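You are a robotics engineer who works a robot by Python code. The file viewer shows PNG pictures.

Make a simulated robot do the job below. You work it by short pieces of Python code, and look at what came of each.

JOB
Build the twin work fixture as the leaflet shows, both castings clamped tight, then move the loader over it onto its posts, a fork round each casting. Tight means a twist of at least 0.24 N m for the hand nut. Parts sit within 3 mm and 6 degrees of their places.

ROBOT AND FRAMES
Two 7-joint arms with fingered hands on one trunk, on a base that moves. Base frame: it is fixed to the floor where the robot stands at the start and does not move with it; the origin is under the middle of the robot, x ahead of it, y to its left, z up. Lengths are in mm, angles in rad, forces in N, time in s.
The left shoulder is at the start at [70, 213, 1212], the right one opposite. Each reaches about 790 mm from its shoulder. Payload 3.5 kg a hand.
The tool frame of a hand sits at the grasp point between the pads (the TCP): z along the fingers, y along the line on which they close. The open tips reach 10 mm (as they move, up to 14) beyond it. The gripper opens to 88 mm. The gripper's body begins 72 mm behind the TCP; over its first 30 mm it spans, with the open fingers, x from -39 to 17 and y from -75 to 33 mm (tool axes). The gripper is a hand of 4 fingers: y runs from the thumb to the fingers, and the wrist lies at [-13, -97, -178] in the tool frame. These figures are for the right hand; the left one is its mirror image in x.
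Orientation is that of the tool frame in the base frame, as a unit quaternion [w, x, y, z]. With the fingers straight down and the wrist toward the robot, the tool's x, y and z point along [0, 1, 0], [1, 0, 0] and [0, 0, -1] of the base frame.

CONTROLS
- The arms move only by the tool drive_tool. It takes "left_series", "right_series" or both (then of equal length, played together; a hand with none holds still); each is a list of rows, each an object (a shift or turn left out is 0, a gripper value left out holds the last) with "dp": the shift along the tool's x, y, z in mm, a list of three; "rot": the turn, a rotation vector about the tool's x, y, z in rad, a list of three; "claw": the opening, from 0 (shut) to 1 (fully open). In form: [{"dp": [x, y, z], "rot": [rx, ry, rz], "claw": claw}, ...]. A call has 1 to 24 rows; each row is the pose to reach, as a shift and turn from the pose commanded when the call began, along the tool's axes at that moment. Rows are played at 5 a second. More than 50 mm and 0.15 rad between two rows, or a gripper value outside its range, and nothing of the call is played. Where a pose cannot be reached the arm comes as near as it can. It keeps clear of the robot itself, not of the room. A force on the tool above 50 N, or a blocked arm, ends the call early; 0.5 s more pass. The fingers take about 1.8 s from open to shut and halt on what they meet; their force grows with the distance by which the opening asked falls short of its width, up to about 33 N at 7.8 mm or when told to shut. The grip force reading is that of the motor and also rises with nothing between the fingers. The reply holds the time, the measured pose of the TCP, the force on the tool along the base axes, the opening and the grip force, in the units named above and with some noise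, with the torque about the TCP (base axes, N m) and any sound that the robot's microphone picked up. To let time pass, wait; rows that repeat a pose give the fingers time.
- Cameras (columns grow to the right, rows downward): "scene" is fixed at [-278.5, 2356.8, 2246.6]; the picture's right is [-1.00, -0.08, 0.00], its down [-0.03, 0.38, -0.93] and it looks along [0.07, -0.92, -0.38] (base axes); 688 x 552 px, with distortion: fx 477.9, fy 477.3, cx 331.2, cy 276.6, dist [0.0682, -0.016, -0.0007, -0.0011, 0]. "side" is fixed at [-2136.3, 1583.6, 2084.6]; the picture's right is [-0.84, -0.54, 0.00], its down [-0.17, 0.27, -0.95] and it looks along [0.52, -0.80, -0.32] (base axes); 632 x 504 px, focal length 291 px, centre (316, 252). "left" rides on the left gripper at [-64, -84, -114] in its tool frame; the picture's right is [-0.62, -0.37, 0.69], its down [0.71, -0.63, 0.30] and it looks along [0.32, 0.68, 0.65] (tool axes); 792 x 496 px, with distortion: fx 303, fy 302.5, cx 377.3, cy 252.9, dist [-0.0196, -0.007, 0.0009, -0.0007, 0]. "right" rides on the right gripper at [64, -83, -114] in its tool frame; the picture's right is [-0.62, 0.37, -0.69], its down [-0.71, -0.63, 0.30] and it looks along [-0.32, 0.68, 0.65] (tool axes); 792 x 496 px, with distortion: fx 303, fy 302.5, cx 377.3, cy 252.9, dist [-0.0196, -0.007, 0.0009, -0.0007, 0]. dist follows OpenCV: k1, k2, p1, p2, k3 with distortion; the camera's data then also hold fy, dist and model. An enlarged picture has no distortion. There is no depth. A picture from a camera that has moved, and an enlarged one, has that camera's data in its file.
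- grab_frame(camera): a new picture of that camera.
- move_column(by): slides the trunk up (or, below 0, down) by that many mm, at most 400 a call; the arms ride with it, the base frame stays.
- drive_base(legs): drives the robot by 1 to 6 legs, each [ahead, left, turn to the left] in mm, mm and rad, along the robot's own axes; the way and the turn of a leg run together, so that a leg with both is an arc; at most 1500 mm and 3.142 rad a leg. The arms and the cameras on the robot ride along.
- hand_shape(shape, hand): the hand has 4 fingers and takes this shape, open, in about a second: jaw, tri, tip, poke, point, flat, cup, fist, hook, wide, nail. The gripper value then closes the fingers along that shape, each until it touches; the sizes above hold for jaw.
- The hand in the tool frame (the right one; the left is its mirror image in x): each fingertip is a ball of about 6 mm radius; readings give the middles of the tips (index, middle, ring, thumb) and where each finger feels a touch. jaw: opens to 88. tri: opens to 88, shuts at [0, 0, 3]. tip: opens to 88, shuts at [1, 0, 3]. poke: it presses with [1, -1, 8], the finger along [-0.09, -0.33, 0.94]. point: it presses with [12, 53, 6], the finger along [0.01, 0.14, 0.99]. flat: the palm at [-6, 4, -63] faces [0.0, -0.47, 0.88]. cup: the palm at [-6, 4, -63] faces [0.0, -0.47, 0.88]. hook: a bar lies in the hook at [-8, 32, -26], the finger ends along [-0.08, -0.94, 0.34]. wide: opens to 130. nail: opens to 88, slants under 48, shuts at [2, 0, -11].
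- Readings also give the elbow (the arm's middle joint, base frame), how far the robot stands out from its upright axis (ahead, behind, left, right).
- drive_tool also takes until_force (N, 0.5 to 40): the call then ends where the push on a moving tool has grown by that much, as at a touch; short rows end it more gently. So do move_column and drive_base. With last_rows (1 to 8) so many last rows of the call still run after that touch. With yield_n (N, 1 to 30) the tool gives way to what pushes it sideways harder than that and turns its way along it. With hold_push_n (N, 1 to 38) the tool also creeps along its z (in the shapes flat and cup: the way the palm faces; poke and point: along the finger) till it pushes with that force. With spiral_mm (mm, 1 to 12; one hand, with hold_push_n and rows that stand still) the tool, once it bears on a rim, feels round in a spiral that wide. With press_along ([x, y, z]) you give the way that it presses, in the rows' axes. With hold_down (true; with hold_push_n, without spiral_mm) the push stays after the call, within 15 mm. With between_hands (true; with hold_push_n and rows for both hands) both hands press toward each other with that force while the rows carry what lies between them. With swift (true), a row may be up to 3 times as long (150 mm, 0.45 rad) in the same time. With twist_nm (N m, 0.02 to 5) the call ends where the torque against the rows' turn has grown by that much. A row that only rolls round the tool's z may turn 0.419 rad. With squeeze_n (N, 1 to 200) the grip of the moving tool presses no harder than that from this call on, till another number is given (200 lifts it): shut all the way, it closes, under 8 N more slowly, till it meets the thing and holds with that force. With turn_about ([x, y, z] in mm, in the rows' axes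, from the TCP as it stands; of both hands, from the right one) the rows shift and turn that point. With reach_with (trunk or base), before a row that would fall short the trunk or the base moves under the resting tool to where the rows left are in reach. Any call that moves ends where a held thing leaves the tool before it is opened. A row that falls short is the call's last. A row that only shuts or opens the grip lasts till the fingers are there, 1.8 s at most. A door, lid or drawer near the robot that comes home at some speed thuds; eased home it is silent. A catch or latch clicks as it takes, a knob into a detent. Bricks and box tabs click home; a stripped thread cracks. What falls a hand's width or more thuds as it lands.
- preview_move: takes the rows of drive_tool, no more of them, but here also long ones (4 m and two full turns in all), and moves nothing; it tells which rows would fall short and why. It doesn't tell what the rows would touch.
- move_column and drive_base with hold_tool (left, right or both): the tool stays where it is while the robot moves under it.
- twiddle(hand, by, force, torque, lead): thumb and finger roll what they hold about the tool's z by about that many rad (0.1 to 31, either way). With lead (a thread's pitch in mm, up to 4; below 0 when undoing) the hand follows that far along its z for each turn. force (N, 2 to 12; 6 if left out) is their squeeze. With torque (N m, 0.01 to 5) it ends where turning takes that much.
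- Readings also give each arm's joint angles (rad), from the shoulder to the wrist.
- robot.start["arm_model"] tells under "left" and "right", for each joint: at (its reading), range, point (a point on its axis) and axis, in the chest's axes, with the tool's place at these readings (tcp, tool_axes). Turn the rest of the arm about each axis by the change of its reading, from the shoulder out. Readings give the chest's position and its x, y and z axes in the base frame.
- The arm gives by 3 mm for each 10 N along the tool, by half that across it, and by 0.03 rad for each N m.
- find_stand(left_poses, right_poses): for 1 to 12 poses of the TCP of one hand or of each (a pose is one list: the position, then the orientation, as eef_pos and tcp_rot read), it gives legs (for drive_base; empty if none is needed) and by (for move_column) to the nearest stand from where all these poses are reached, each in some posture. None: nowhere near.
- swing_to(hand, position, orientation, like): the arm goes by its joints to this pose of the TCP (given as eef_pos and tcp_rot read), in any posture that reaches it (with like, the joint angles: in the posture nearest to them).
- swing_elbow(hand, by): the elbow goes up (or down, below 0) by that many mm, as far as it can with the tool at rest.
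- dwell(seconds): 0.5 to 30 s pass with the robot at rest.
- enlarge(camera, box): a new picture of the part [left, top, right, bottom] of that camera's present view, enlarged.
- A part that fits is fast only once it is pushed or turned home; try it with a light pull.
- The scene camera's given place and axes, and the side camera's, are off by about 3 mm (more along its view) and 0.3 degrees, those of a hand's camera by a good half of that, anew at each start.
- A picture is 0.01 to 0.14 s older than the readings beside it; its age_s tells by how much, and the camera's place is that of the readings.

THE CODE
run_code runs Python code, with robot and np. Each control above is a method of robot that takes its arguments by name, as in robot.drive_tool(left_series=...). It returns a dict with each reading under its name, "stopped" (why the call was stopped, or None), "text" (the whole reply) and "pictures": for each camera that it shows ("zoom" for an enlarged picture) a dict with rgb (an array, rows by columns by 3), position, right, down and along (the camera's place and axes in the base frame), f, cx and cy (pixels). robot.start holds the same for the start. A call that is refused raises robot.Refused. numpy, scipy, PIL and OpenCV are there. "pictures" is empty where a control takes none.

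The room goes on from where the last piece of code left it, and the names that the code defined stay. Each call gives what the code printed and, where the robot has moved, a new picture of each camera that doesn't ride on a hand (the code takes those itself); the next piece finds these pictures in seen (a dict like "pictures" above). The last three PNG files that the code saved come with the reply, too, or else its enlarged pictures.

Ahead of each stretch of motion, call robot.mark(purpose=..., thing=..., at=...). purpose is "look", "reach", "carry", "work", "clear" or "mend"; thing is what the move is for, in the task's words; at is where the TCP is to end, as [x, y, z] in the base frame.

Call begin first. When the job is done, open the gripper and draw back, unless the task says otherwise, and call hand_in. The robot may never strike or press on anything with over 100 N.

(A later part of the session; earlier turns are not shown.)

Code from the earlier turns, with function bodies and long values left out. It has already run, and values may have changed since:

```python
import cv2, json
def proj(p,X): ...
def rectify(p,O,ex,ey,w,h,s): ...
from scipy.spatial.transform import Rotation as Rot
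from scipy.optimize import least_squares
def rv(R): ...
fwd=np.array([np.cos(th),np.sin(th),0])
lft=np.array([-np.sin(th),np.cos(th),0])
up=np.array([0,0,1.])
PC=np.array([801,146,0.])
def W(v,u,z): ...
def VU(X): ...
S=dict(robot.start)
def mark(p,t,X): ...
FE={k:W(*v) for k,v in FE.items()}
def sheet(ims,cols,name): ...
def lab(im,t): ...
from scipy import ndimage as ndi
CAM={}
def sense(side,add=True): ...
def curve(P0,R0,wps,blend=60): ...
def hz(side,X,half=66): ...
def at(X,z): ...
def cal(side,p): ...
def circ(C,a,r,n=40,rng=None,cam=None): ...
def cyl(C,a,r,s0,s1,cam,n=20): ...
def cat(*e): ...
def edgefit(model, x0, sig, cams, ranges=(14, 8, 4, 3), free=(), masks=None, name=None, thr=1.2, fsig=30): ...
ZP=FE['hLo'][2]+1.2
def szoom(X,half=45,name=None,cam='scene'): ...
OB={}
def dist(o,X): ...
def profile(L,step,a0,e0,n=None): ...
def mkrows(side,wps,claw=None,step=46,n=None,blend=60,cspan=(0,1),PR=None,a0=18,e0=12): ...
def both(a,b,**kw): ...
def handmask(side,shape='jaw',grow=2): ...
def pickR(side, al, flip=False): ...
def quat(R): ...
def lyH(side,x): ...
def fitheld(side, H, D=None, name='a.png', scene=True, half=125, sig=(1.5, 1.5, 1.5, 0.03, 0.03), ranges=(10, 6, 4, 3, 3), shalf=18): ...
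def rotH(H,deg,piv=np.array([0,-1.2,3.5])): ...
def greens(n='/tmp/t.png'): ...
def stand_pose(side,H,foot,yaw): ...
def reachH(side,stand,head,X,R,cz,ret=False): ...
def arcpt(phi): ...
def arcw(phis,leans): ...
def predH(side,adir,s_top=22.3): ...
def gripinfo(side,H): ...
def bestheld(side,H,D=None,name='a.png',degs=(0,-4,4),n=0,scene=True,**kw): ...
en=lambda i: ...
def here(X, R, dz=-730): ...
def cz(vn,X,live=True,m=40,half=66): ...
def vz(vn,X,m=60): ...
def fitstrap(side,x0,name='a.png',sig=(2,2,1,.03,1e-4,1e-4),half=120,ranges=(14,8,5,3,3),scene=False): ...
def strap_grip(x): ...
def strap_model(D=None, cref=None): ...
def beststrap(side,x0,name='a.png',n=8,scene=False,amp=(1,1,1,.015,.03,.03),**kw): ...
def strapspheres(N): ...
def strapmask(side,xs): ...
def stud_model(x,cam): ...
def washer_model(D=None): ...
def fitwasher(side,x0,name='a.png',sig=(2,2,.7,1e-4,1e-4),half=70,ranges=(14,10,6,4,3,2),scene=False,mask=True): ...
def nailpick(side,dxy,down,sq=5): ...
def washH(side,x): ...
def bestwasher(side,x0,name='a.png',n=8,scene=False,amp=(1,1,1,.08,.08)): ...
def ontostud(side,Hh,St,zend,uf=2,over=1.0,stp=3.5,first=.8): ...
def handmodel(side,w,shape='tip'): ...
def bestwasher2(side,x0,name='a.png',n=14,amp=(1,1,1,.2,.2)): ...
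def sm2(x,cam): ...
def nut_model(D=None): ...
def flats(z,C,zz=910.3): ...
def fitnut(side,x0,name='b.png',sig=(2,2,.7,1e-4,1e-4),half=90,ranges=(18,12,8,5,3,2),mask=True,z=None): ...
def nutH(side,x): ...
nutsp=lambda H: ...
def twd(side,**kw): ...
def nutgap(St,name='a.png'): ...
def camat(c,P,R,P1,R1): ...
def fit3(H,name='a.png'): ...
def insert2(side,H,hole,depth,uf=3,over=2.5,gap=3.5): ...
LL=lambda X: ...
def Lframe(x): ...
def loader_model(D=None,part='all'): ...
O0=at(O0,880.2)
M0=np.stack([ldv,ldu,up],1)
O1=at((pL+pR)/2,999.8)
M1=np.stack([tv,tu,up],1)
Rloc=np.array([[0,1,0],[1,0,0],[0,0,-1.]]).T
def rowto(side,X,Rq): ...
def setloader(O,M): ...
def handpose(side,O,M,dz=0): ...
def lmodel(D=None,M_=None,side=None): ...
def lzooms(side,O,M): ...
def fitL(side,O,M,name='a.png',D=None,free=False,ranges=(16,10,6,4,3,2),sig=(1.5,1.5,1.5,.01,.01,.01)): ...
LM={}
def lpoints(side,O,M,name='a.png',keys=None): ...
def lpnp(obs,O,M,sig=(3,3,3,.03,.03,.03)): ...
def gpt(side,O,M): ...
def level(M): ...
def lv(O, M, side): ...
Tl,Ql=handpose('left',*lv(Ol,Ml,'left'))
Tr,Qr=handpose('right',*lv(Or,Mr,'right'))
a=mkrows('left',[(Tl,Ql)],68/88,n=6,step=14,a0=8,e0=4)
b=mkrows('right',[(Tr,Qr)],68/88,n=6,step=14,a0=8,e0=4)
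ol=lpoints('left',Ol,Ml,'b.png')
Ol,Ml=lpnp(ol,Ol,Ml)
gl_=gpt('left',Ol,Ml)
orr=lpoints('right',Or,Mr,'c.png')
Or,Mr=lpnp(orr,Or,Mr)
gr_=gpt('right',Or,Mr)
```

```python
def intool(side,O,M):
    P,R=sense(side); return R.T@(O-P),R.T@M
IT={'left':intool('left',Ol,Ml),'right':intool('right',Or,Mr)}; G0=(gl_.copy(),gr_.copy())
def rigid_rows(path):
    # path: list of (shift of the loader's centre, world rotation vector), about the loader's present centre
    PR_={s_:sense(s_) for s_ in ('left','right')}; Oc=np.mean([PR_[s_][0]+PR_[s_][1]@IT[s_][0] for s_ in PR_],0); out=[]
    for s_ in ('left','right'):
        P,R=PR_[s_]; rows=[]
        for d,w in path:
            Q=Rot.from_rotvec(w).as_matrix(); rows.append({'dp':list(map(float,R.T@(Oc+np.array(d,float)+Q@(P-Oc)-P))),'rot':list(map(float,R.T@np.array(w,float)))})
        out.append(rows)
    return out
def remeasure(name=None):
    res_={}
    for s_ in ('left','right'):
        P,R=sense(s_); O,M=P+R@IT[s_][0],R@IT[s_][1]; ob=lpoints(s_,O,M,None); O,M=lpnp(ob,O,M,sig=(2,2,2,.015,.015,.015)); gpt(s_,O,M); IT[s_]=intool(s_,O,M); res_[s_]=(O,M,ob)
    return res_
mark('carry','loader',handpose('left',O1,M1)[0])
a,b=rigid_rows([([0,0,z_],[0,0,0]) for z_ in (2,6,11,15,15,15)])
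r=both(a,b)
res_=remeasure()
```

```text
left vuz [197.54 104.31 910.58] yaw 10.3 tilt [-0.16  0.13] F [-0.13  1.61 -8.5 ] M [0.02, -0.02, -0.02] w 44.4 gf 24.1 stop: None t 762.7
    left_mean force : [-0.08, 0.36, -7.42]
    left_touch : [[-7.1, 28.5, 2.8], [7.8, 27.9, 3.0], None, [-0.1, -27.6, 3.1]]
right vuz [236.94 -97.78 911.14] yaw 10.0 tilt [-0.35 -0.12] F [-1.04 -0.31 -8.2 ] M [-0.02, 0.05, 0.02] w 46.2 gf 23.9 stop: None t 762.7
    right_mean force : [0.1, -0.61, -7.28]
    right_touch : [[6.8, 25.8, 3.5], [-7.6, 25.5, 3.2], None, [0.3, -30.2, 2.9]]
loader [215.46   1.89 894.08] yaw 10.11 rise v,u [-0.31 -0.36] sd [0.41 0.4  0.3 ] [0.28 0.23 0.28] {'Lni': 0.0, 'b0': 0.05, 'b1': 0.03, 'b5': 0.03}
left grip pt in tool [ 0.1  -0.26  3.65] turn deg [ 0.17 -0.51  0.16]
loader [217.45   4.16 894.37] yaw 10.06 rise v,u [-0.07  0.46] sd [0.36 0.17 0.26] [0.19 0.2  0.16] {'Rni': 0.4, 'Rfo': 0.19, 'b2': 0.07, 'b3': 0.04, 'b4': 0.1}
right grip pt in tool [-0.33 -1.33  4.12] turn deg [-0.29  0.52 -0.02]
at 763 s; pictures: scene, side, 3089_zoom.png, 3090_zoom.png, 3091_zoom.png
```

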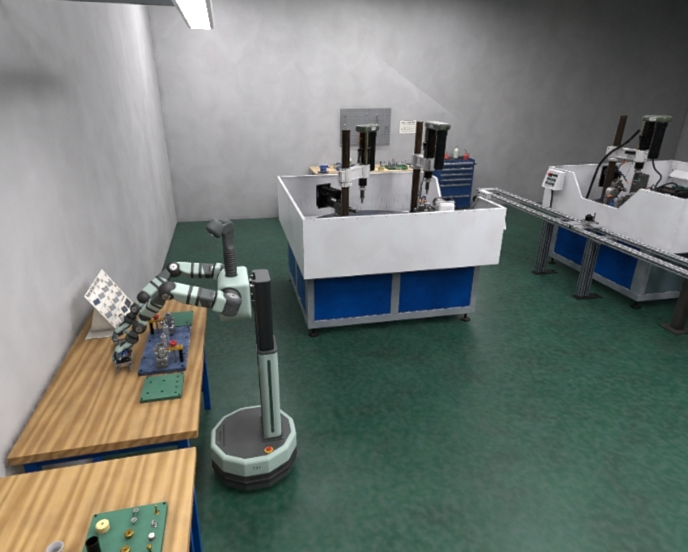

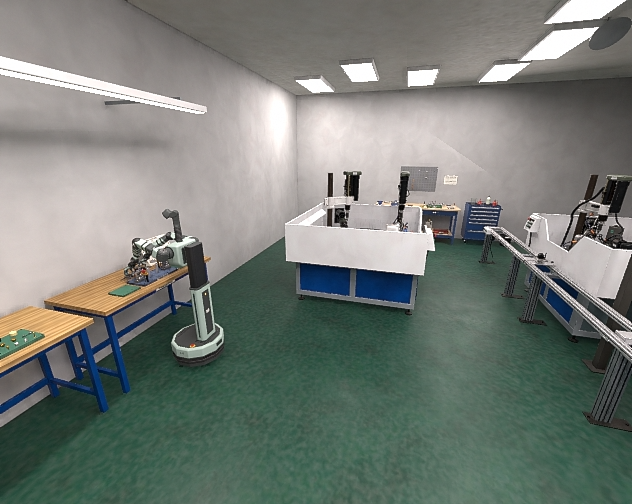

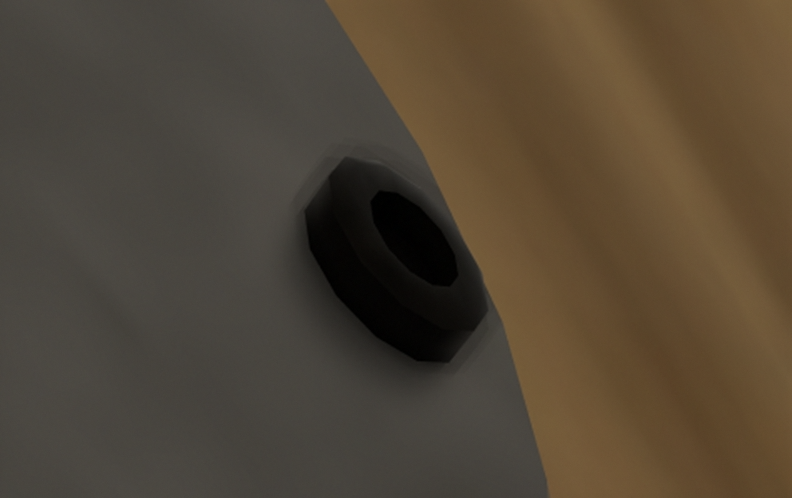

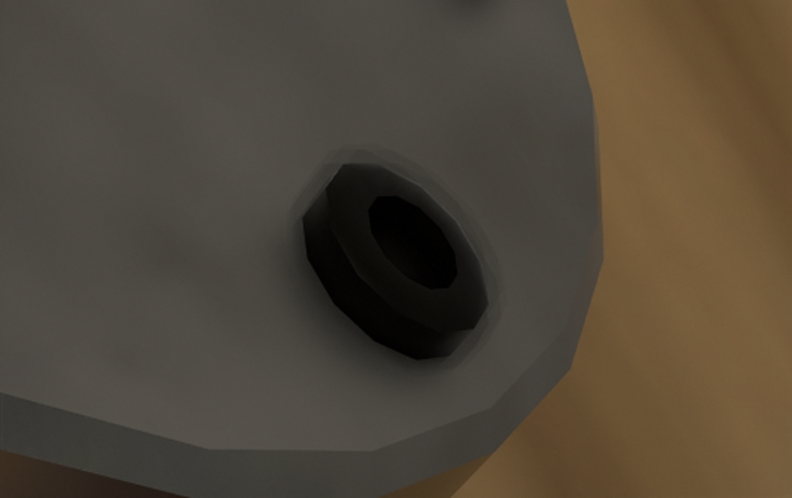

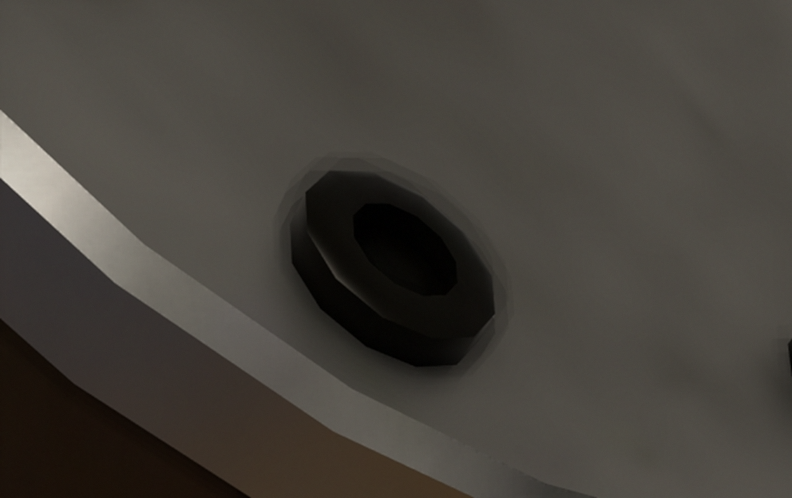

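```python
for k in [k for k in OB if k[0]=='L']: OB.pop(k)
LS=[]
for t in (1,-1):
    for q in (1,-1):
        LS+=[(q*29.5,t*uu,5,5.5) for uu in np.arange(130,194,6)]+[(q*22,t*uu,6,6.5) for uu in np.arange(0,128,8)]
    LS+=[(vv,t*133.5,6,6.5) for vv in np.arange(-24,25,8)]+[(vv,t*uu,6,6) for vv in (-8,8) for uu in np.arange(0,128,10)]
LS=np.array(LS)
def lnow():
    Os=[];Ms=[]
    for s_ in ('left','right'):
        P,R=sense(s_); Os.append(P+R@IT[s_][0]); Ms.append(R@IT[s_][1])
    pl_=Os[0]+Ms[0]@np.array([0,104,0.]); pr_=Os[1]+Ms[1]@np.array([0,-104,0.]); M=Rot.from_matrix(np.array(Ms)).mean().as_matrix()
    return (pl_+pr_)/2,M
def lpath(wps,step,a0,e0,blend):
    O,M=lnow(); pts,s=curve(O,M,wps,blend); fr=profile(s[-1],step,a0,e0); path=[]; best={}
    for f in fr:
        q=np.array([np.interp(f*s[-1],s,pts[:,i]) for i in range(6)]); path.append((q[:3]-O,q[3:]/300))
    for d in np.linspace(0,s[-1],80):
        q=np.array([np.interp(d,s,pts[:,i]) for i in range(6)]); Mq=Rot.from_rotvec(q[3:]/300).as_matrix()@M; X=q[:3]+LS[:,:3]@Mq.T; rr_=LS[:,3]
        for s_ in ('left','right'):
            Rq=Mq@IT[s_][1].T; Pq=q[:3]-Rq@IT[s_][0]; sp=handmodel(s_,52,'tri'); X=np.vstack([X,Pq+sp[:,:3]@Rq.T]); rr_=np.r_[rr_,sp[:,3]]
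        for n_,o in OB.items():
            c=dist(o,X)-rr_; j=c.argmin()
            if c[j]<best.get(n_,(22,))[0]: best[n_]=(round(float(c[j]),1),'%.0f%%'%(100*d/s[-1]),'loader' if j<len(LS) else 'hand')
    print(len(path),'rows',best); return path
O,M=lnow(); print(VU(O),np.degrees(M[2,:2]))
Mh=Rot.from_rotvec(rv(M1@M.T)*.35).as_matrix()@M
wps=[(at(O-18*fwd,1046),Mh,75),(at(O1,1046),M1,22),(at(O1,1027),M1)]
path=lpath(wps,17.5,4,3.5,60)
a,b=rigid_rows(path); pv=robot.preview_move(left_series=a,right_series=b); print(pv['text'])
for s_ in ('left','right'):
    Rq=M1@IT[s_][1].T; Pq=at(O1,1027)-Rq@IT[s_][0]; print(s_,[(Pq+Rq@np.array(t_)).round(1).tolist() for t_ in S[s_+'_fingertips']])
```

```text
[216.41   3.02 893.48] [-0.19  0.05]
23 rows {'bench': (14.7, '0%', 'loader'), 'nutB': (12.3, '100%', 'loader'), 'nutA': (13.0, '100%', 'loader'), 'postRpin': (11.4, '100%', 'loader'), 'postLpin': (11.4, '100%', 'loader'), 'castL': (15.4, '100%', 'loader'), 'castR': (15.7, '100%', 'loader'), 'castL_blk': (17.3, '100%', 'loader'), 'castR_blk': (18.6, '100%', 'loader')}
every row is in reach
left fingertips at the last pose, as now bent (base frame): [[804.0, 246.0, 1041.0], [800.0, 260.0, 1041.0], [762.0, 262.0, 1099.0], [743.0, 235.0, 1041.0]]
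right fingertips at the last pose, as now bent (base frame): [[859.0, 62.0, 1041.0], [863.0, 48.0, 1041.0], [835.0, 26.0, 1099.0], [802.0, 38.0, 1041.0]]
left [[805.9, 248.1, 1040.6], [801.6, 262.8, 1040.8], [763.9, 264.1, 1098.8], [744.8, 236.6, 1041.5]]
right [[861.1, 61.9, 1041.4], [865.0, 48.9, 1041.7], [837.1, 26.0, 1100.0], [802.8, 37.5, 1041.5]]
at 763 s; pictures: scene, side
```

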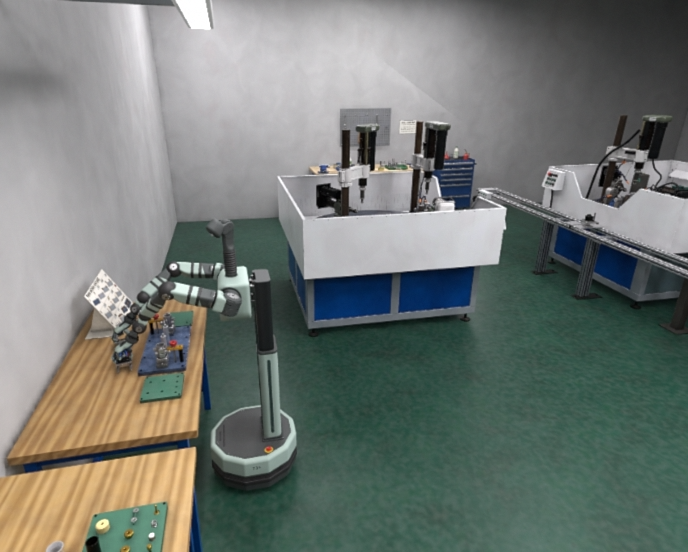

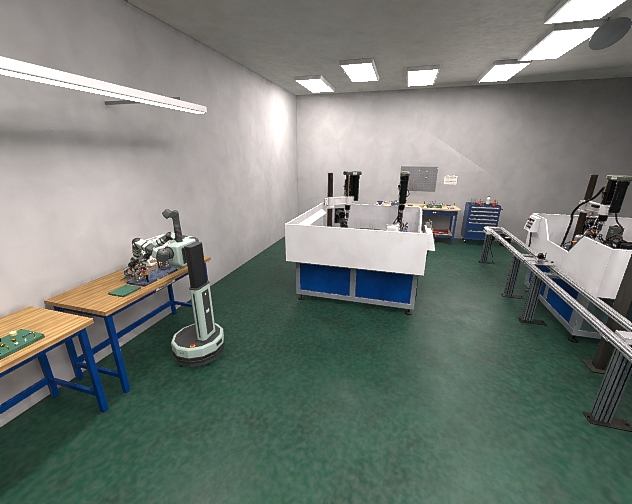

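```python
mark('carry','loader',handpose('left',at(O1,1027),M1)[0])
r=both(a,b)
for s_ in ('left','right'): sense(s_)
sheet([np.asarray(CAM[s_]['rgb']).astype(np.uint8) for s_ in ('left','right')]+[np.asarray(szoom(W(0,30,1010),45)['rgb']).astype(np.uint8),np.asarray(szoom(W(0,30,1010),25,cam='side')['rgb']).astype(np.uint8)],2,'a.png')
res_=remeasure()
```

```text
left vuz [   0.39  102.15 1045.84] yaw -0.0 tilt [0.09 0.1 ] F [ 0.28  2.95 -7.2 ] M [0.04, -0.03, -0.01] w 44.2 gf 24.0 stop: None t 767.8
    left_touch : [[-6.9, 28.3, 2.3], [7.6, 27.6, 2.9], None, [-1.6, -27.5, 3.1]]
right vuz [   0.62 -103.03 1044.03] yaw -0.6 tilt [0.35 0.15] F [-0.02 -1.77 -7.  ] M [-0.02, 0.01, -0.03] w 45.8 gf 24.1 stop: None t 767.8
    right_touch : [[7.8, 25.2, 3.5], [-7.3, 25.8, 2.8], None, [-0.1, -30.5, 2.8]]
loader [  -1.15   -1.33 1028.36] yaw -0.70 rise v,u [ 0.03 -0.07] sd [0.48 0.33 0.31] [0.26 0.26 0.28] {'Lni': 0.01, 'b0': 0.06, 'b1': 0.02, 'b5': 0.04}
left grip pt in tool [ 0.52 -0.28  4.1 ] turn deg [ 0.06 -0.16  0.67]
loader [   0.71    0.84 1027.24] yaw -0.73 rise v,u [0.59 0.81] sd [0.38 0.13 0.26] [0.17 0.22 0.16] {'Rni': 0.36, 'Rfo': 0.19, 'b2': 0.08, 'b3': 0.06, 'b4': 0.1}
right grip pt in tool [-0.33 -1.38  4.75] turn deg [-0.24  0.65  0.13]
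at 768 s; pictures: scene, side, a.png
```

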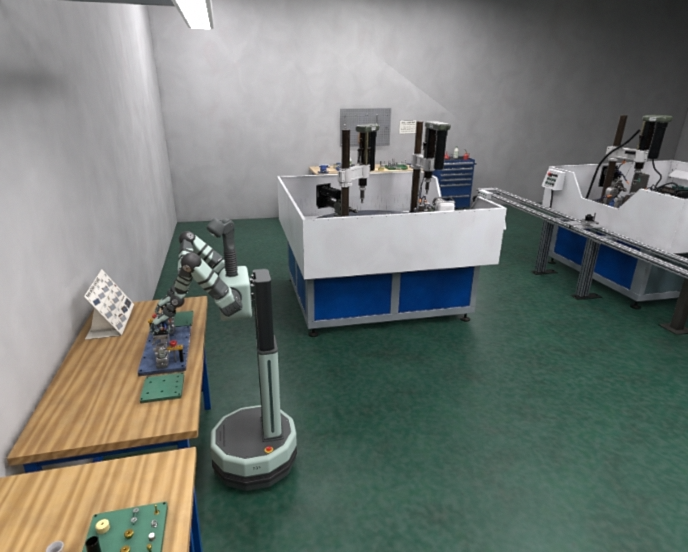

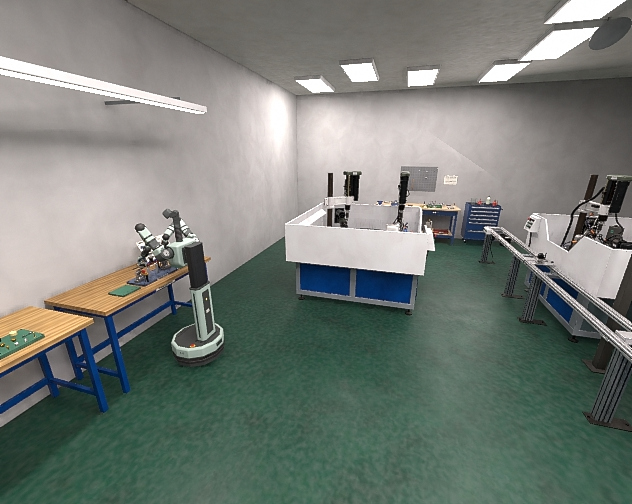

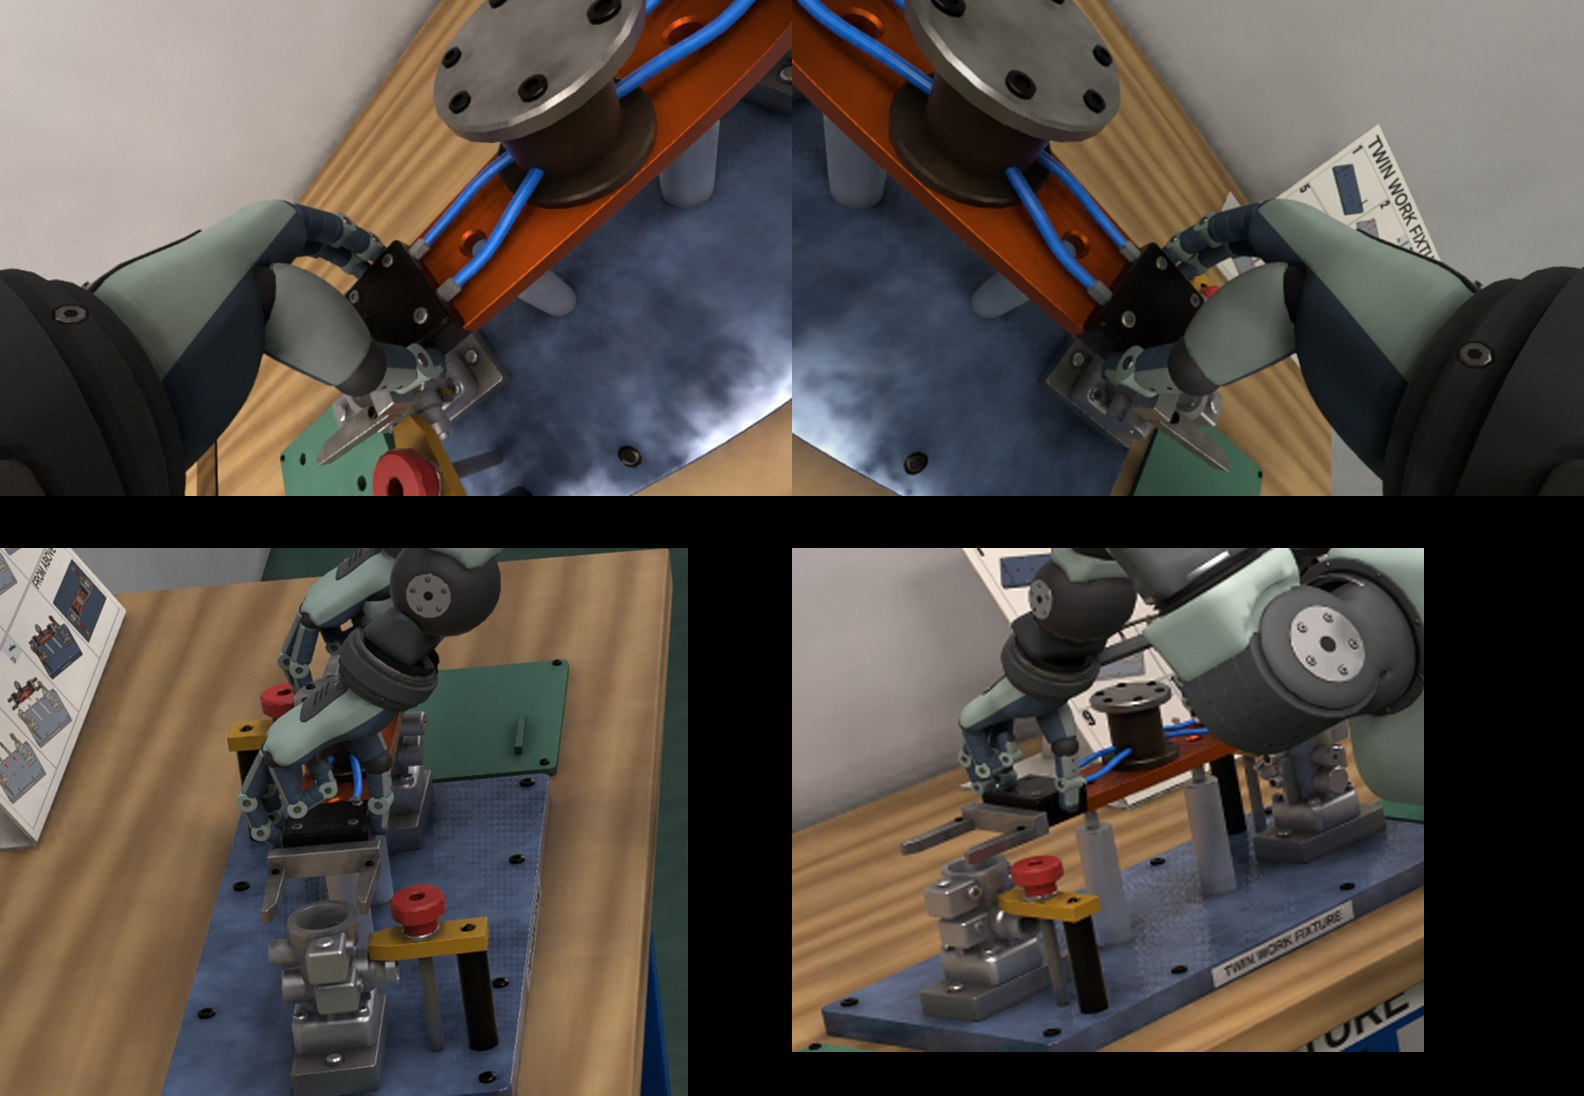

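```python
def relfit(side,name):
    sense(side); c=cal(side,CAM[side]); cp=c['position']; t=1 if side=='left' else -1
    own,oth=(FE['postL'],FE['postR']) if side=='left' else (FE['postR'],FE['postL']); bolt=FE['bNl' if side=='left' else 'bNr']
    def T(x,X): return cp+Rot.from_rotvec(x[3:6]).apply(X-cp)+x[:3]
    def m(x,cam):
        a=Rot.from_rotvec(x[3:6]).apply(up); e=[]
        for pp,h in ((own,45),(oth,45)):
            C=T(x,at(pp,ZP)); e+=[cyl(C,a,13,2,h,cam,16),circ(C+a*.4,a,12.9,20,rng=(-80,80),cam=cam)]
        e+=[circ(T(x,at(bolt,ZP+.6)),a,6.5,24)]
        return cat(*e)
    zs=[hz(side,at(own,915),60),hz(side,at(oth,920),75),hz(side,bolt,36)]
    P,R=sense(side); O,M=P+R@IT[side][0],R@IT[side][1]; mk=[]
    for z in zs:
        m_=np.zeros(z['rgb'].shape[:2],np.uint8); q=np.array([O+M@np.array([vv,uu,zz]) for vv in (-30,30) for uu in (-110,110) for zz in (0,12)]); g=[]
        pts=np.array([O+M@np.array([vv,uu,zz]) for vv in (-30,0,29) for uu in np.linspace(-110,110,23) for zz in (0,12)]); pts=pts[(pts-z['position'])@z['along']>15]
        cv2.fillConvexPoly(m_,cv2.convexHull(np.clip(proj(z,pts),-20000,20000).astype(np.int32)),1); mk.append(m_>0)
    x,sd=edgefit(m,np.zeros(6),np.array([1.2,1.2,1.2,.003,.003,.003]),zs,ranges=(22,14,8,5,3,2),masks=mk,name=name,thr=.5)
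    # loader pose brought into the fixture's frame
    Q=Rot.from_rotvec(x[3:6]).as_matrix(); Of=cp+Q.T@(O-x[:3]-cp); Mf=Q.T@M
    hole=Of+Mf@np.array([0,t*55,0]); print(side,'fit',x[:3],np.degrees(x[3:]),'sd',sd[:3],'| own hole',VU(hole),'minus pin',VU(hole-own+PC)[:2],'yaw %.2f'%np.degrees(np.arctan2(Mf[:,0]@lft,Mf[:,0]@fwd)),'rise',np.degrees(Mf[2,:2]))
    return Of,Mf,hole
fl=relfit('left','a.png'); fr_=relfit('right','b.png'); print(VU(FE['postL']),VU(FE['postR']))
```

```text
left fit [-0.38  0.1  -0.26] [-0.11  0.06  0.06] sd [0.22 0.23 0.1 ] | own hole [   0.08   53.57 1028.7 ] minus pin [-3.05 -0.51] yaw -0.76 rise [0.12 0.02]
right fit [0.32 0.07 0.  ] [0.16 0.02 0.4 ] sd [0.23 0.18 0.09] | own hole [  -0.47  -55.06 1026.48] minus pin [-2.54  0.76] yaw -1.13 rise [0.57 0.65]
[  3.13  54.08 901.08] [  2.07 -55.82 901.07]
at 768 s; pictures: a.png, b.png
```

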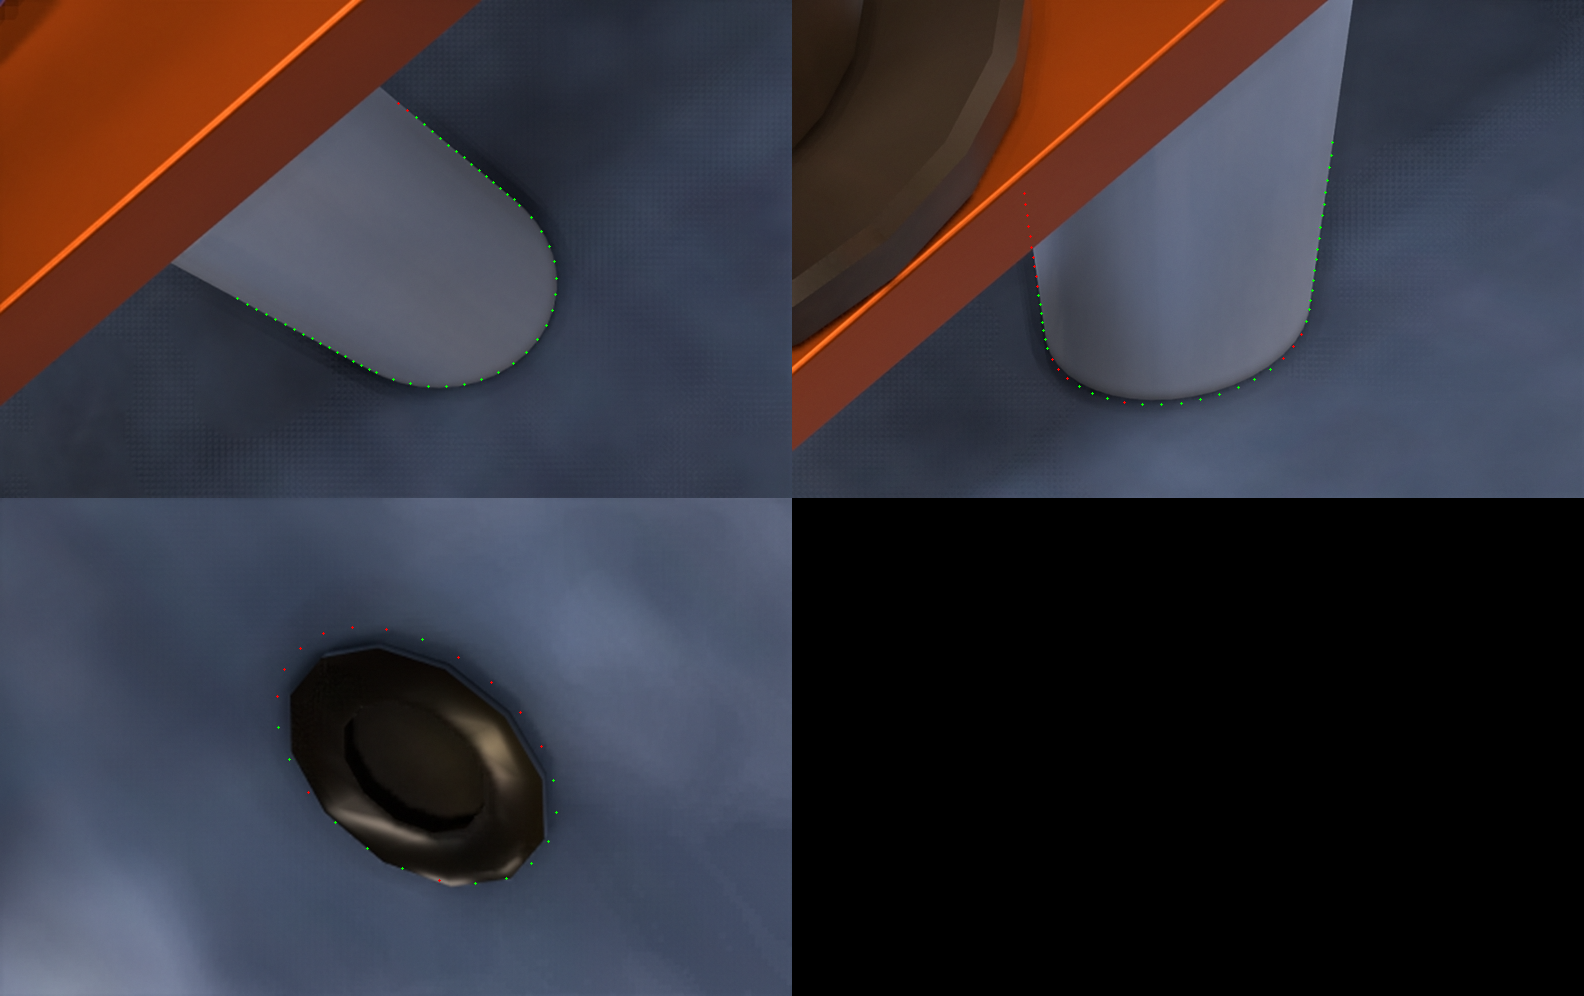

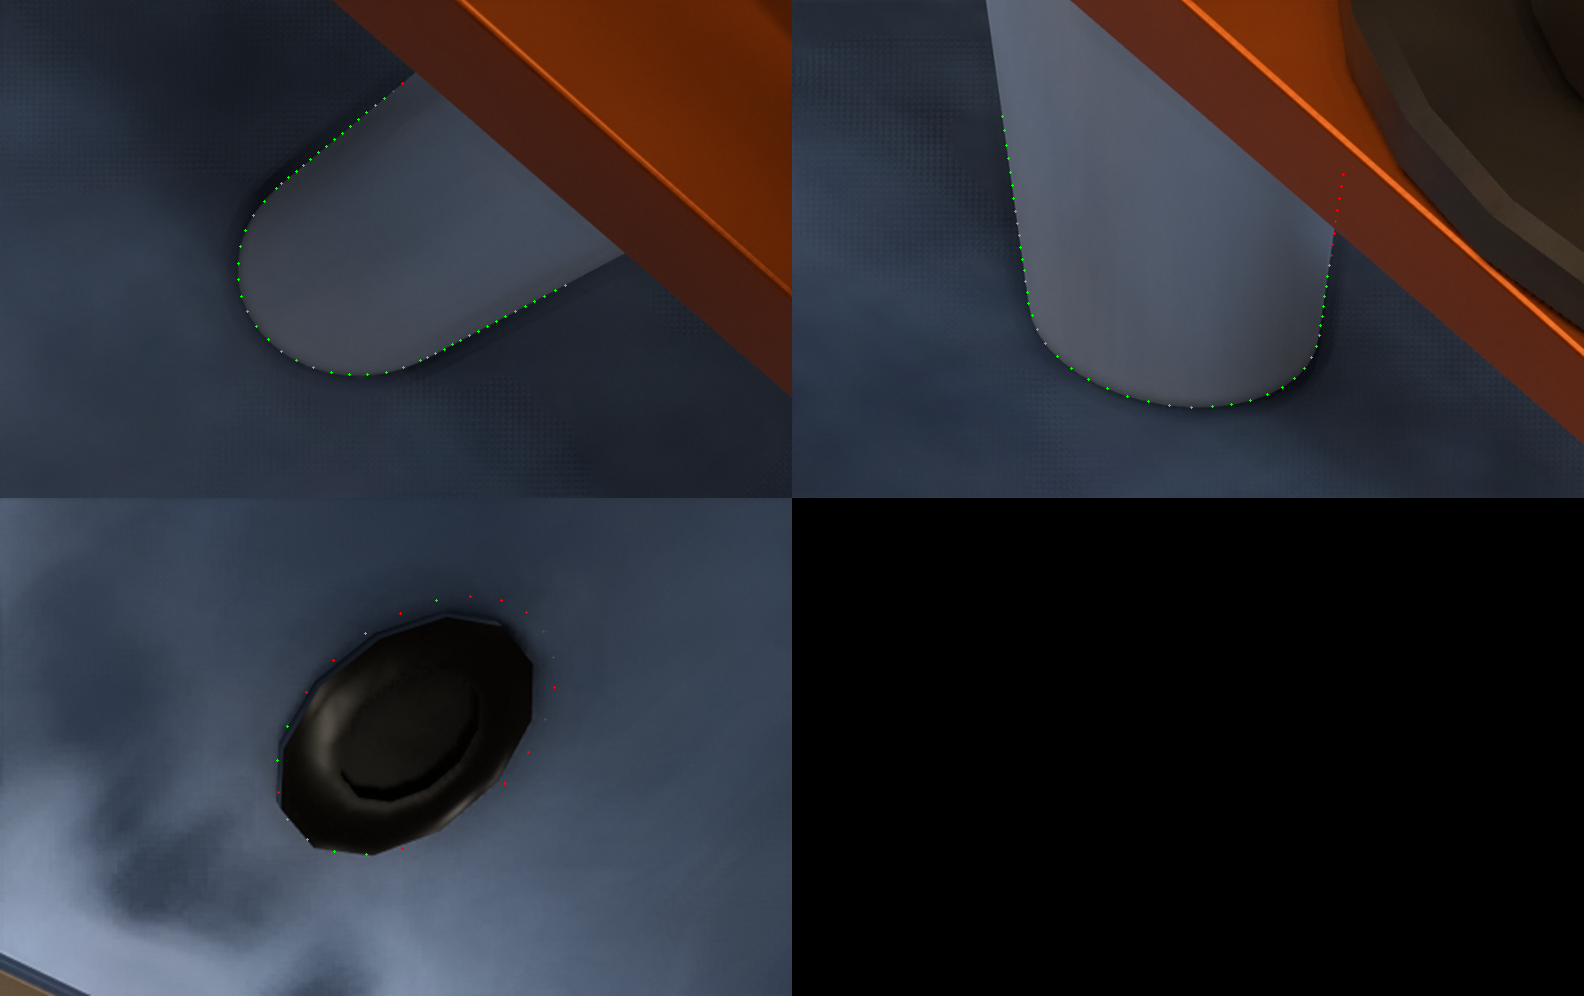

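```python
d=2.8*fwd-0.1*lft; w=-np.radians(.42)*fwd+np.radians(.1)*up
print('rise u after',np.degrees((Rot.from_rotvec(w).as_matrix()@lft)[2]))
a,b=rigid_rows([(d*f-[0,0,z_],w*f) for f,z_ in ((.6,1.5),(1,4),(1,7.5),(1,10.5),(1,12.5))])
r=both(a,b,until_force=4)
res_=remeasure(); fl=relfit('left',None); fr_=relfit('right',None)
O,M=lnow()
sheet([np.asarray(q['rgb']).astype(np.uint8) for q in (hz('left',O+M@np.array([0,55,6.]),32),hz('right',O+M@np.array([0,-55,6.]),32),szoom(W(3,167,1012),16),szoom(W(3,120,1012),14,cam='side'))],2,'a.png')
```

```text
rise u after -0.41999602536319075
left vuz [   4.46  102.39 1030.26] yaw -0.2 tilt [ 0.01 -0.15] F [-0.23  1.64 -7.3 ] M [0.0, 0.03, -0.02] w 44.0 gf 23.9 stop: None t 769.4
    left_touch : [[-7.5, 28.1, 2.7], [6.3, 28.1, 2.7], None, [0.8, -28.8, 2.8]]
right vuz [   4.05 -104.27 1032.07] yaw -0.7 tilt [ 0.08 -0.4 ] F [ 0.19 -1.42 -7.3 ] M [-0.03, -0.02, 0.02] w 45.7 gf 24.1 stop: None t 769.4
    right_touch : [[7.6, 26.6, 3.0], [-7.7, 26.3, 3.5], None, [-0.3, -29.7, 2.7]]
loader [   3.23   -1.71 1013.73] yaw -0.53 rise v,u [-0.22 -0.6 ] sd [0.47 0.32 0.31] [0.26 0.25 0.28] {'Lni': 0.01, 'b0': 0.06, 'b1': 0.02, 'b5': 0.04}
left grip pt in tool [ 0.04 -0.22  4.11] turn deg [ 0.24 -0.45  0.35]
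loader [   3.23   -0.42 1014.01] yaw -0.48 rise v,u [-0.09  0.38] sd [0.56 0.13 0.3 ] [0.2  0.3  0.28] {'Rni': 0.02, 'b2': 0.04, 'b3': 0.06, 'b4': 0.05}
right grip pt in tool [-0.22 -1.68  5.26] turn deg [ 0.17  0.79 -0.21]
left fit [ 0.32  0.43 -1.  ] [-0.08 -0.09  0.19] sd [0.2  0.21 0.08] | own hole [   3.2    52.93 1014.09] minus pin [ 0.07 -1.16] yaw -0.72 rise [-0.28 -0.5 ]
right fit [ 0.55 -0.19 -0.51] [0.11 0.09 0.11] sd [0.2  0.19 0.09] | own hole [   2.4   -55.53 1014.27] minus pin [0.33 0.3 ] yaw -0.59 rise [-0.03  0.25]
at 769 s; pictures: scene, side, a.png
```

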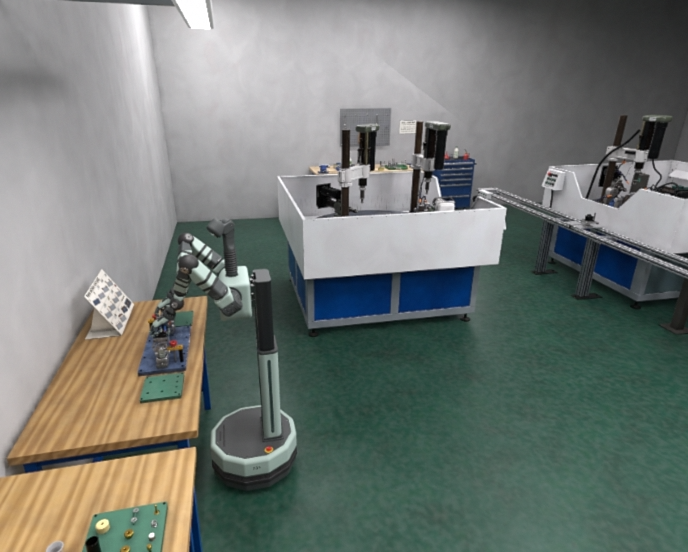

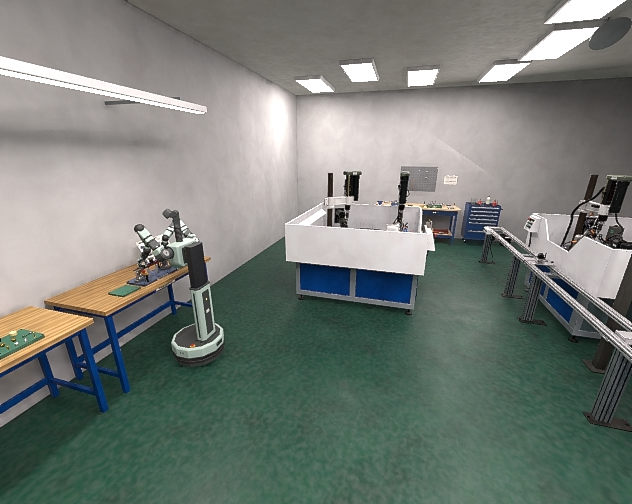

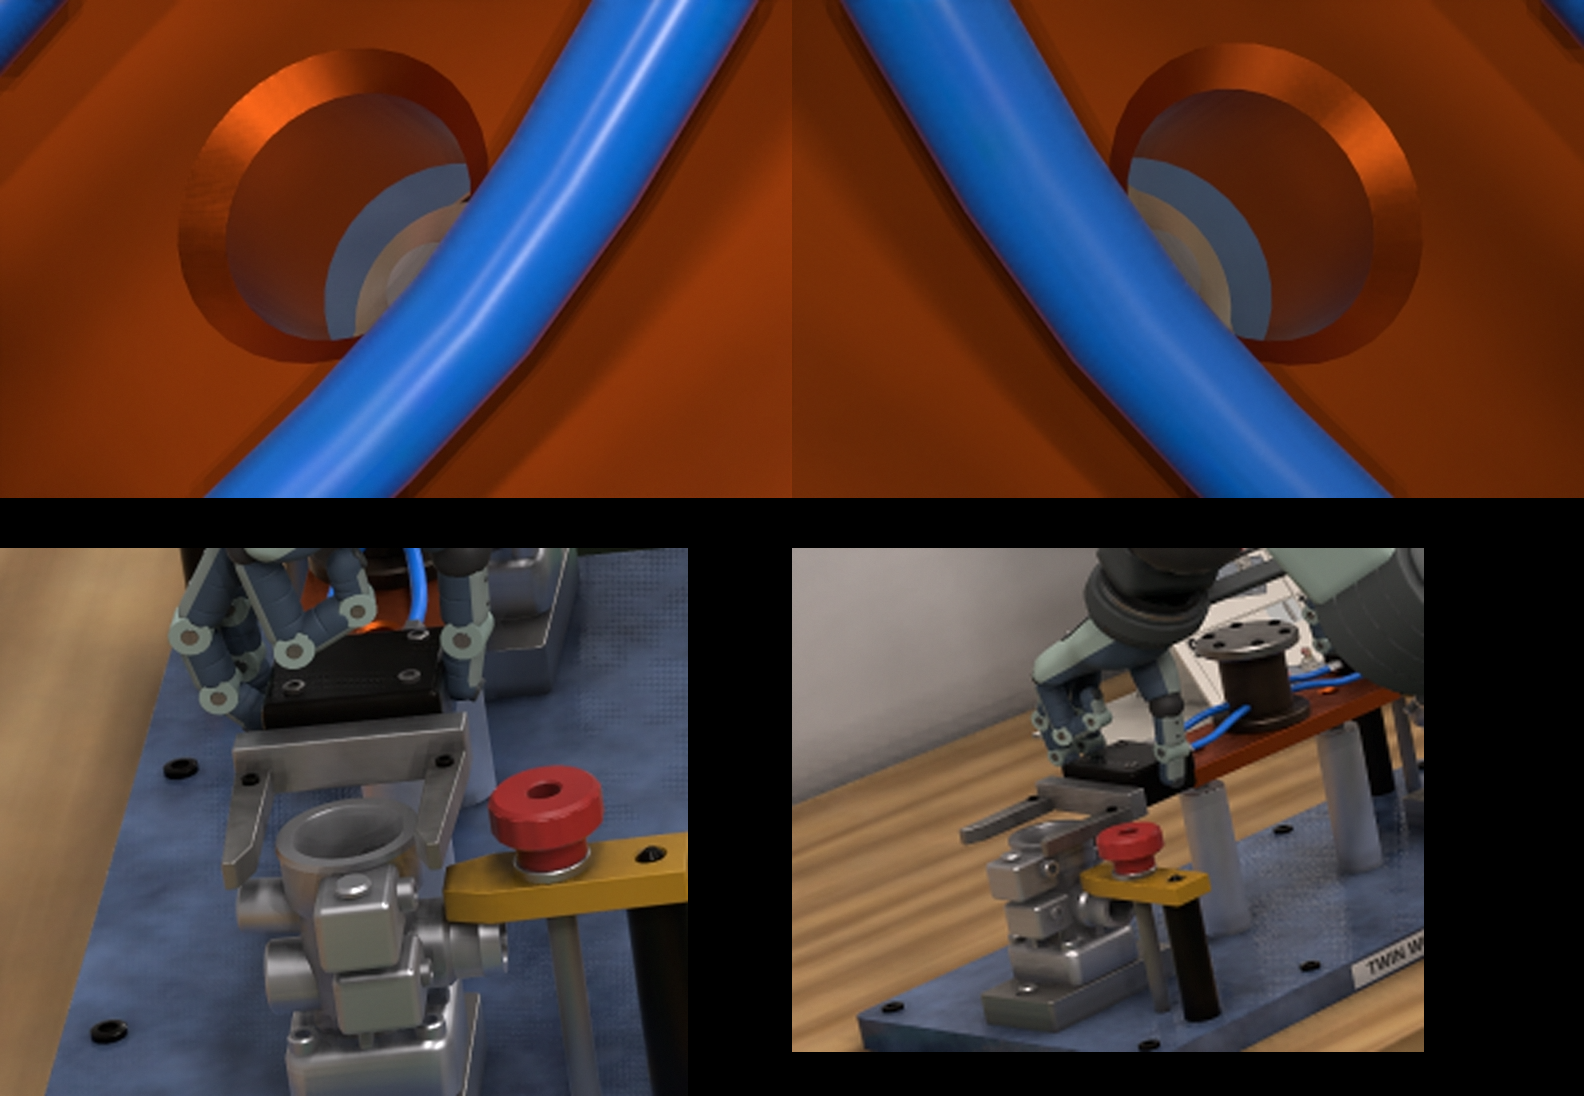

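```python
d=-0.15*fwd+0.4*lft
mark('carry','loader',handpose('left',O1,M1)[0])
a,b=rigid_rows([(d-[0,0,z_],[0,0,0]) for z_ in (2,5,8,11,13.5,15.5,17,18.5)])
r=both(a,b,until_force=6)
res_=remeasure(); fl=relfit('left',None); fr_=relfit('right',None)
O,M=lnow()
sheet([np.asarray(q['rgb']).astype(np.uint8) for q in (hz('left',O+M@np.array([0,55,10.]),32),hz('right',O+M@np.array([0,-55,10.]),32),szoom(W(3,167,1005),16),szoom(W(3,120,1005),14,cam='side'))],2,'a.png')
```

```text
left vuz [   3.43  103.   1017.95] yaw -0.1 tilt [-0.03 -0.18] F [-0.06  2.53 -5.6 ] M [0.0, 0.05, -0.04] w 44.0 gf 23.6 stop: stopped in row 8 (left hand): the force on the tool changed by as much as was asked; the commanded pose now lies on the row's line, as far along as the tool got t 771.5
    left_touch : [[-7.5, 27.8, 3.0], [7.2, 28.0, 3.4], None, [-0.2, -28.0, 2.6]]
    stopped in row 8 (left hand) : the force on the tool changed by as much as was asked; the commanded pose now lies on the row's line, as far along as the tool got
right vuz [   2.46 -102.94 1019.87] yaw -0.7 tilt [-0.08 -0.33] F [ 0.78 -2.23 -6.6 ] M [0.01, -0.02, 0.01] w 45.7 gf 24.0 stop: stopped in row 8 (left hand): the force on the tool changed by as much as was asked; the commanded pose now lies on the row's line, as far along as the tool got t 771.5
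    right_touch : [[8.3, 26.0, 3.5], [-8.0, 26.3, 3.9], None, [0.3, -30.1, 2.8]]
    stopped in row 8 (left hand) : the force on the tool changed by as much as was asked; the commanded pose now lies on the row's line, as far along as the tool got
loader [   2.23   -1.21 1001.52] yaw -0.55 rise v,u [-0.37 -0.57] sd [0.47 0.32 0.3 ] [0.26 0.25 0.28] {'Lni': 0.01, 'b0': 0.07, 'b1': 0.02, 'b5': 0.04}
left grip pt in tool [-0.07 -0.12  3.96] turn deg [ 0.34 -0.38  0.43]
loader [   1.53    0.98 1002.25] yaw -0.47 rise v,u [-0.48  0.59] sd [0.55 0.13 0.3 ] [0.2  0.29 0.27] {'Rni': 0.01, 'b2': 0.02, 'b3': 0.06, 'b4': 0.04}
right grip pt in tool [-0.2  -1.68  5.19] turn deg [ 0.41  0.92 -0.18]
left fit [-0.38  0.71 -0.02] [-0.16 -0.09  0.22] sd [0.2  0.23 0.08] | own hole [   2.87   53.09 1000.98] minus pin [-0.26 -0.99] yaw -0.77 rise [-0.41 -0.38]
right fit [-0.26  0.84  0.64] [-0.09  0.2   0.44] sd [0.19 0.21 0.07] | own hole [   1.42  -55.46 1001.34] minus pin [-0.65  0.37] yaw -0.91 rise [-0.27  0.62]
at 772 s; pictures: scene, side, a.png
```

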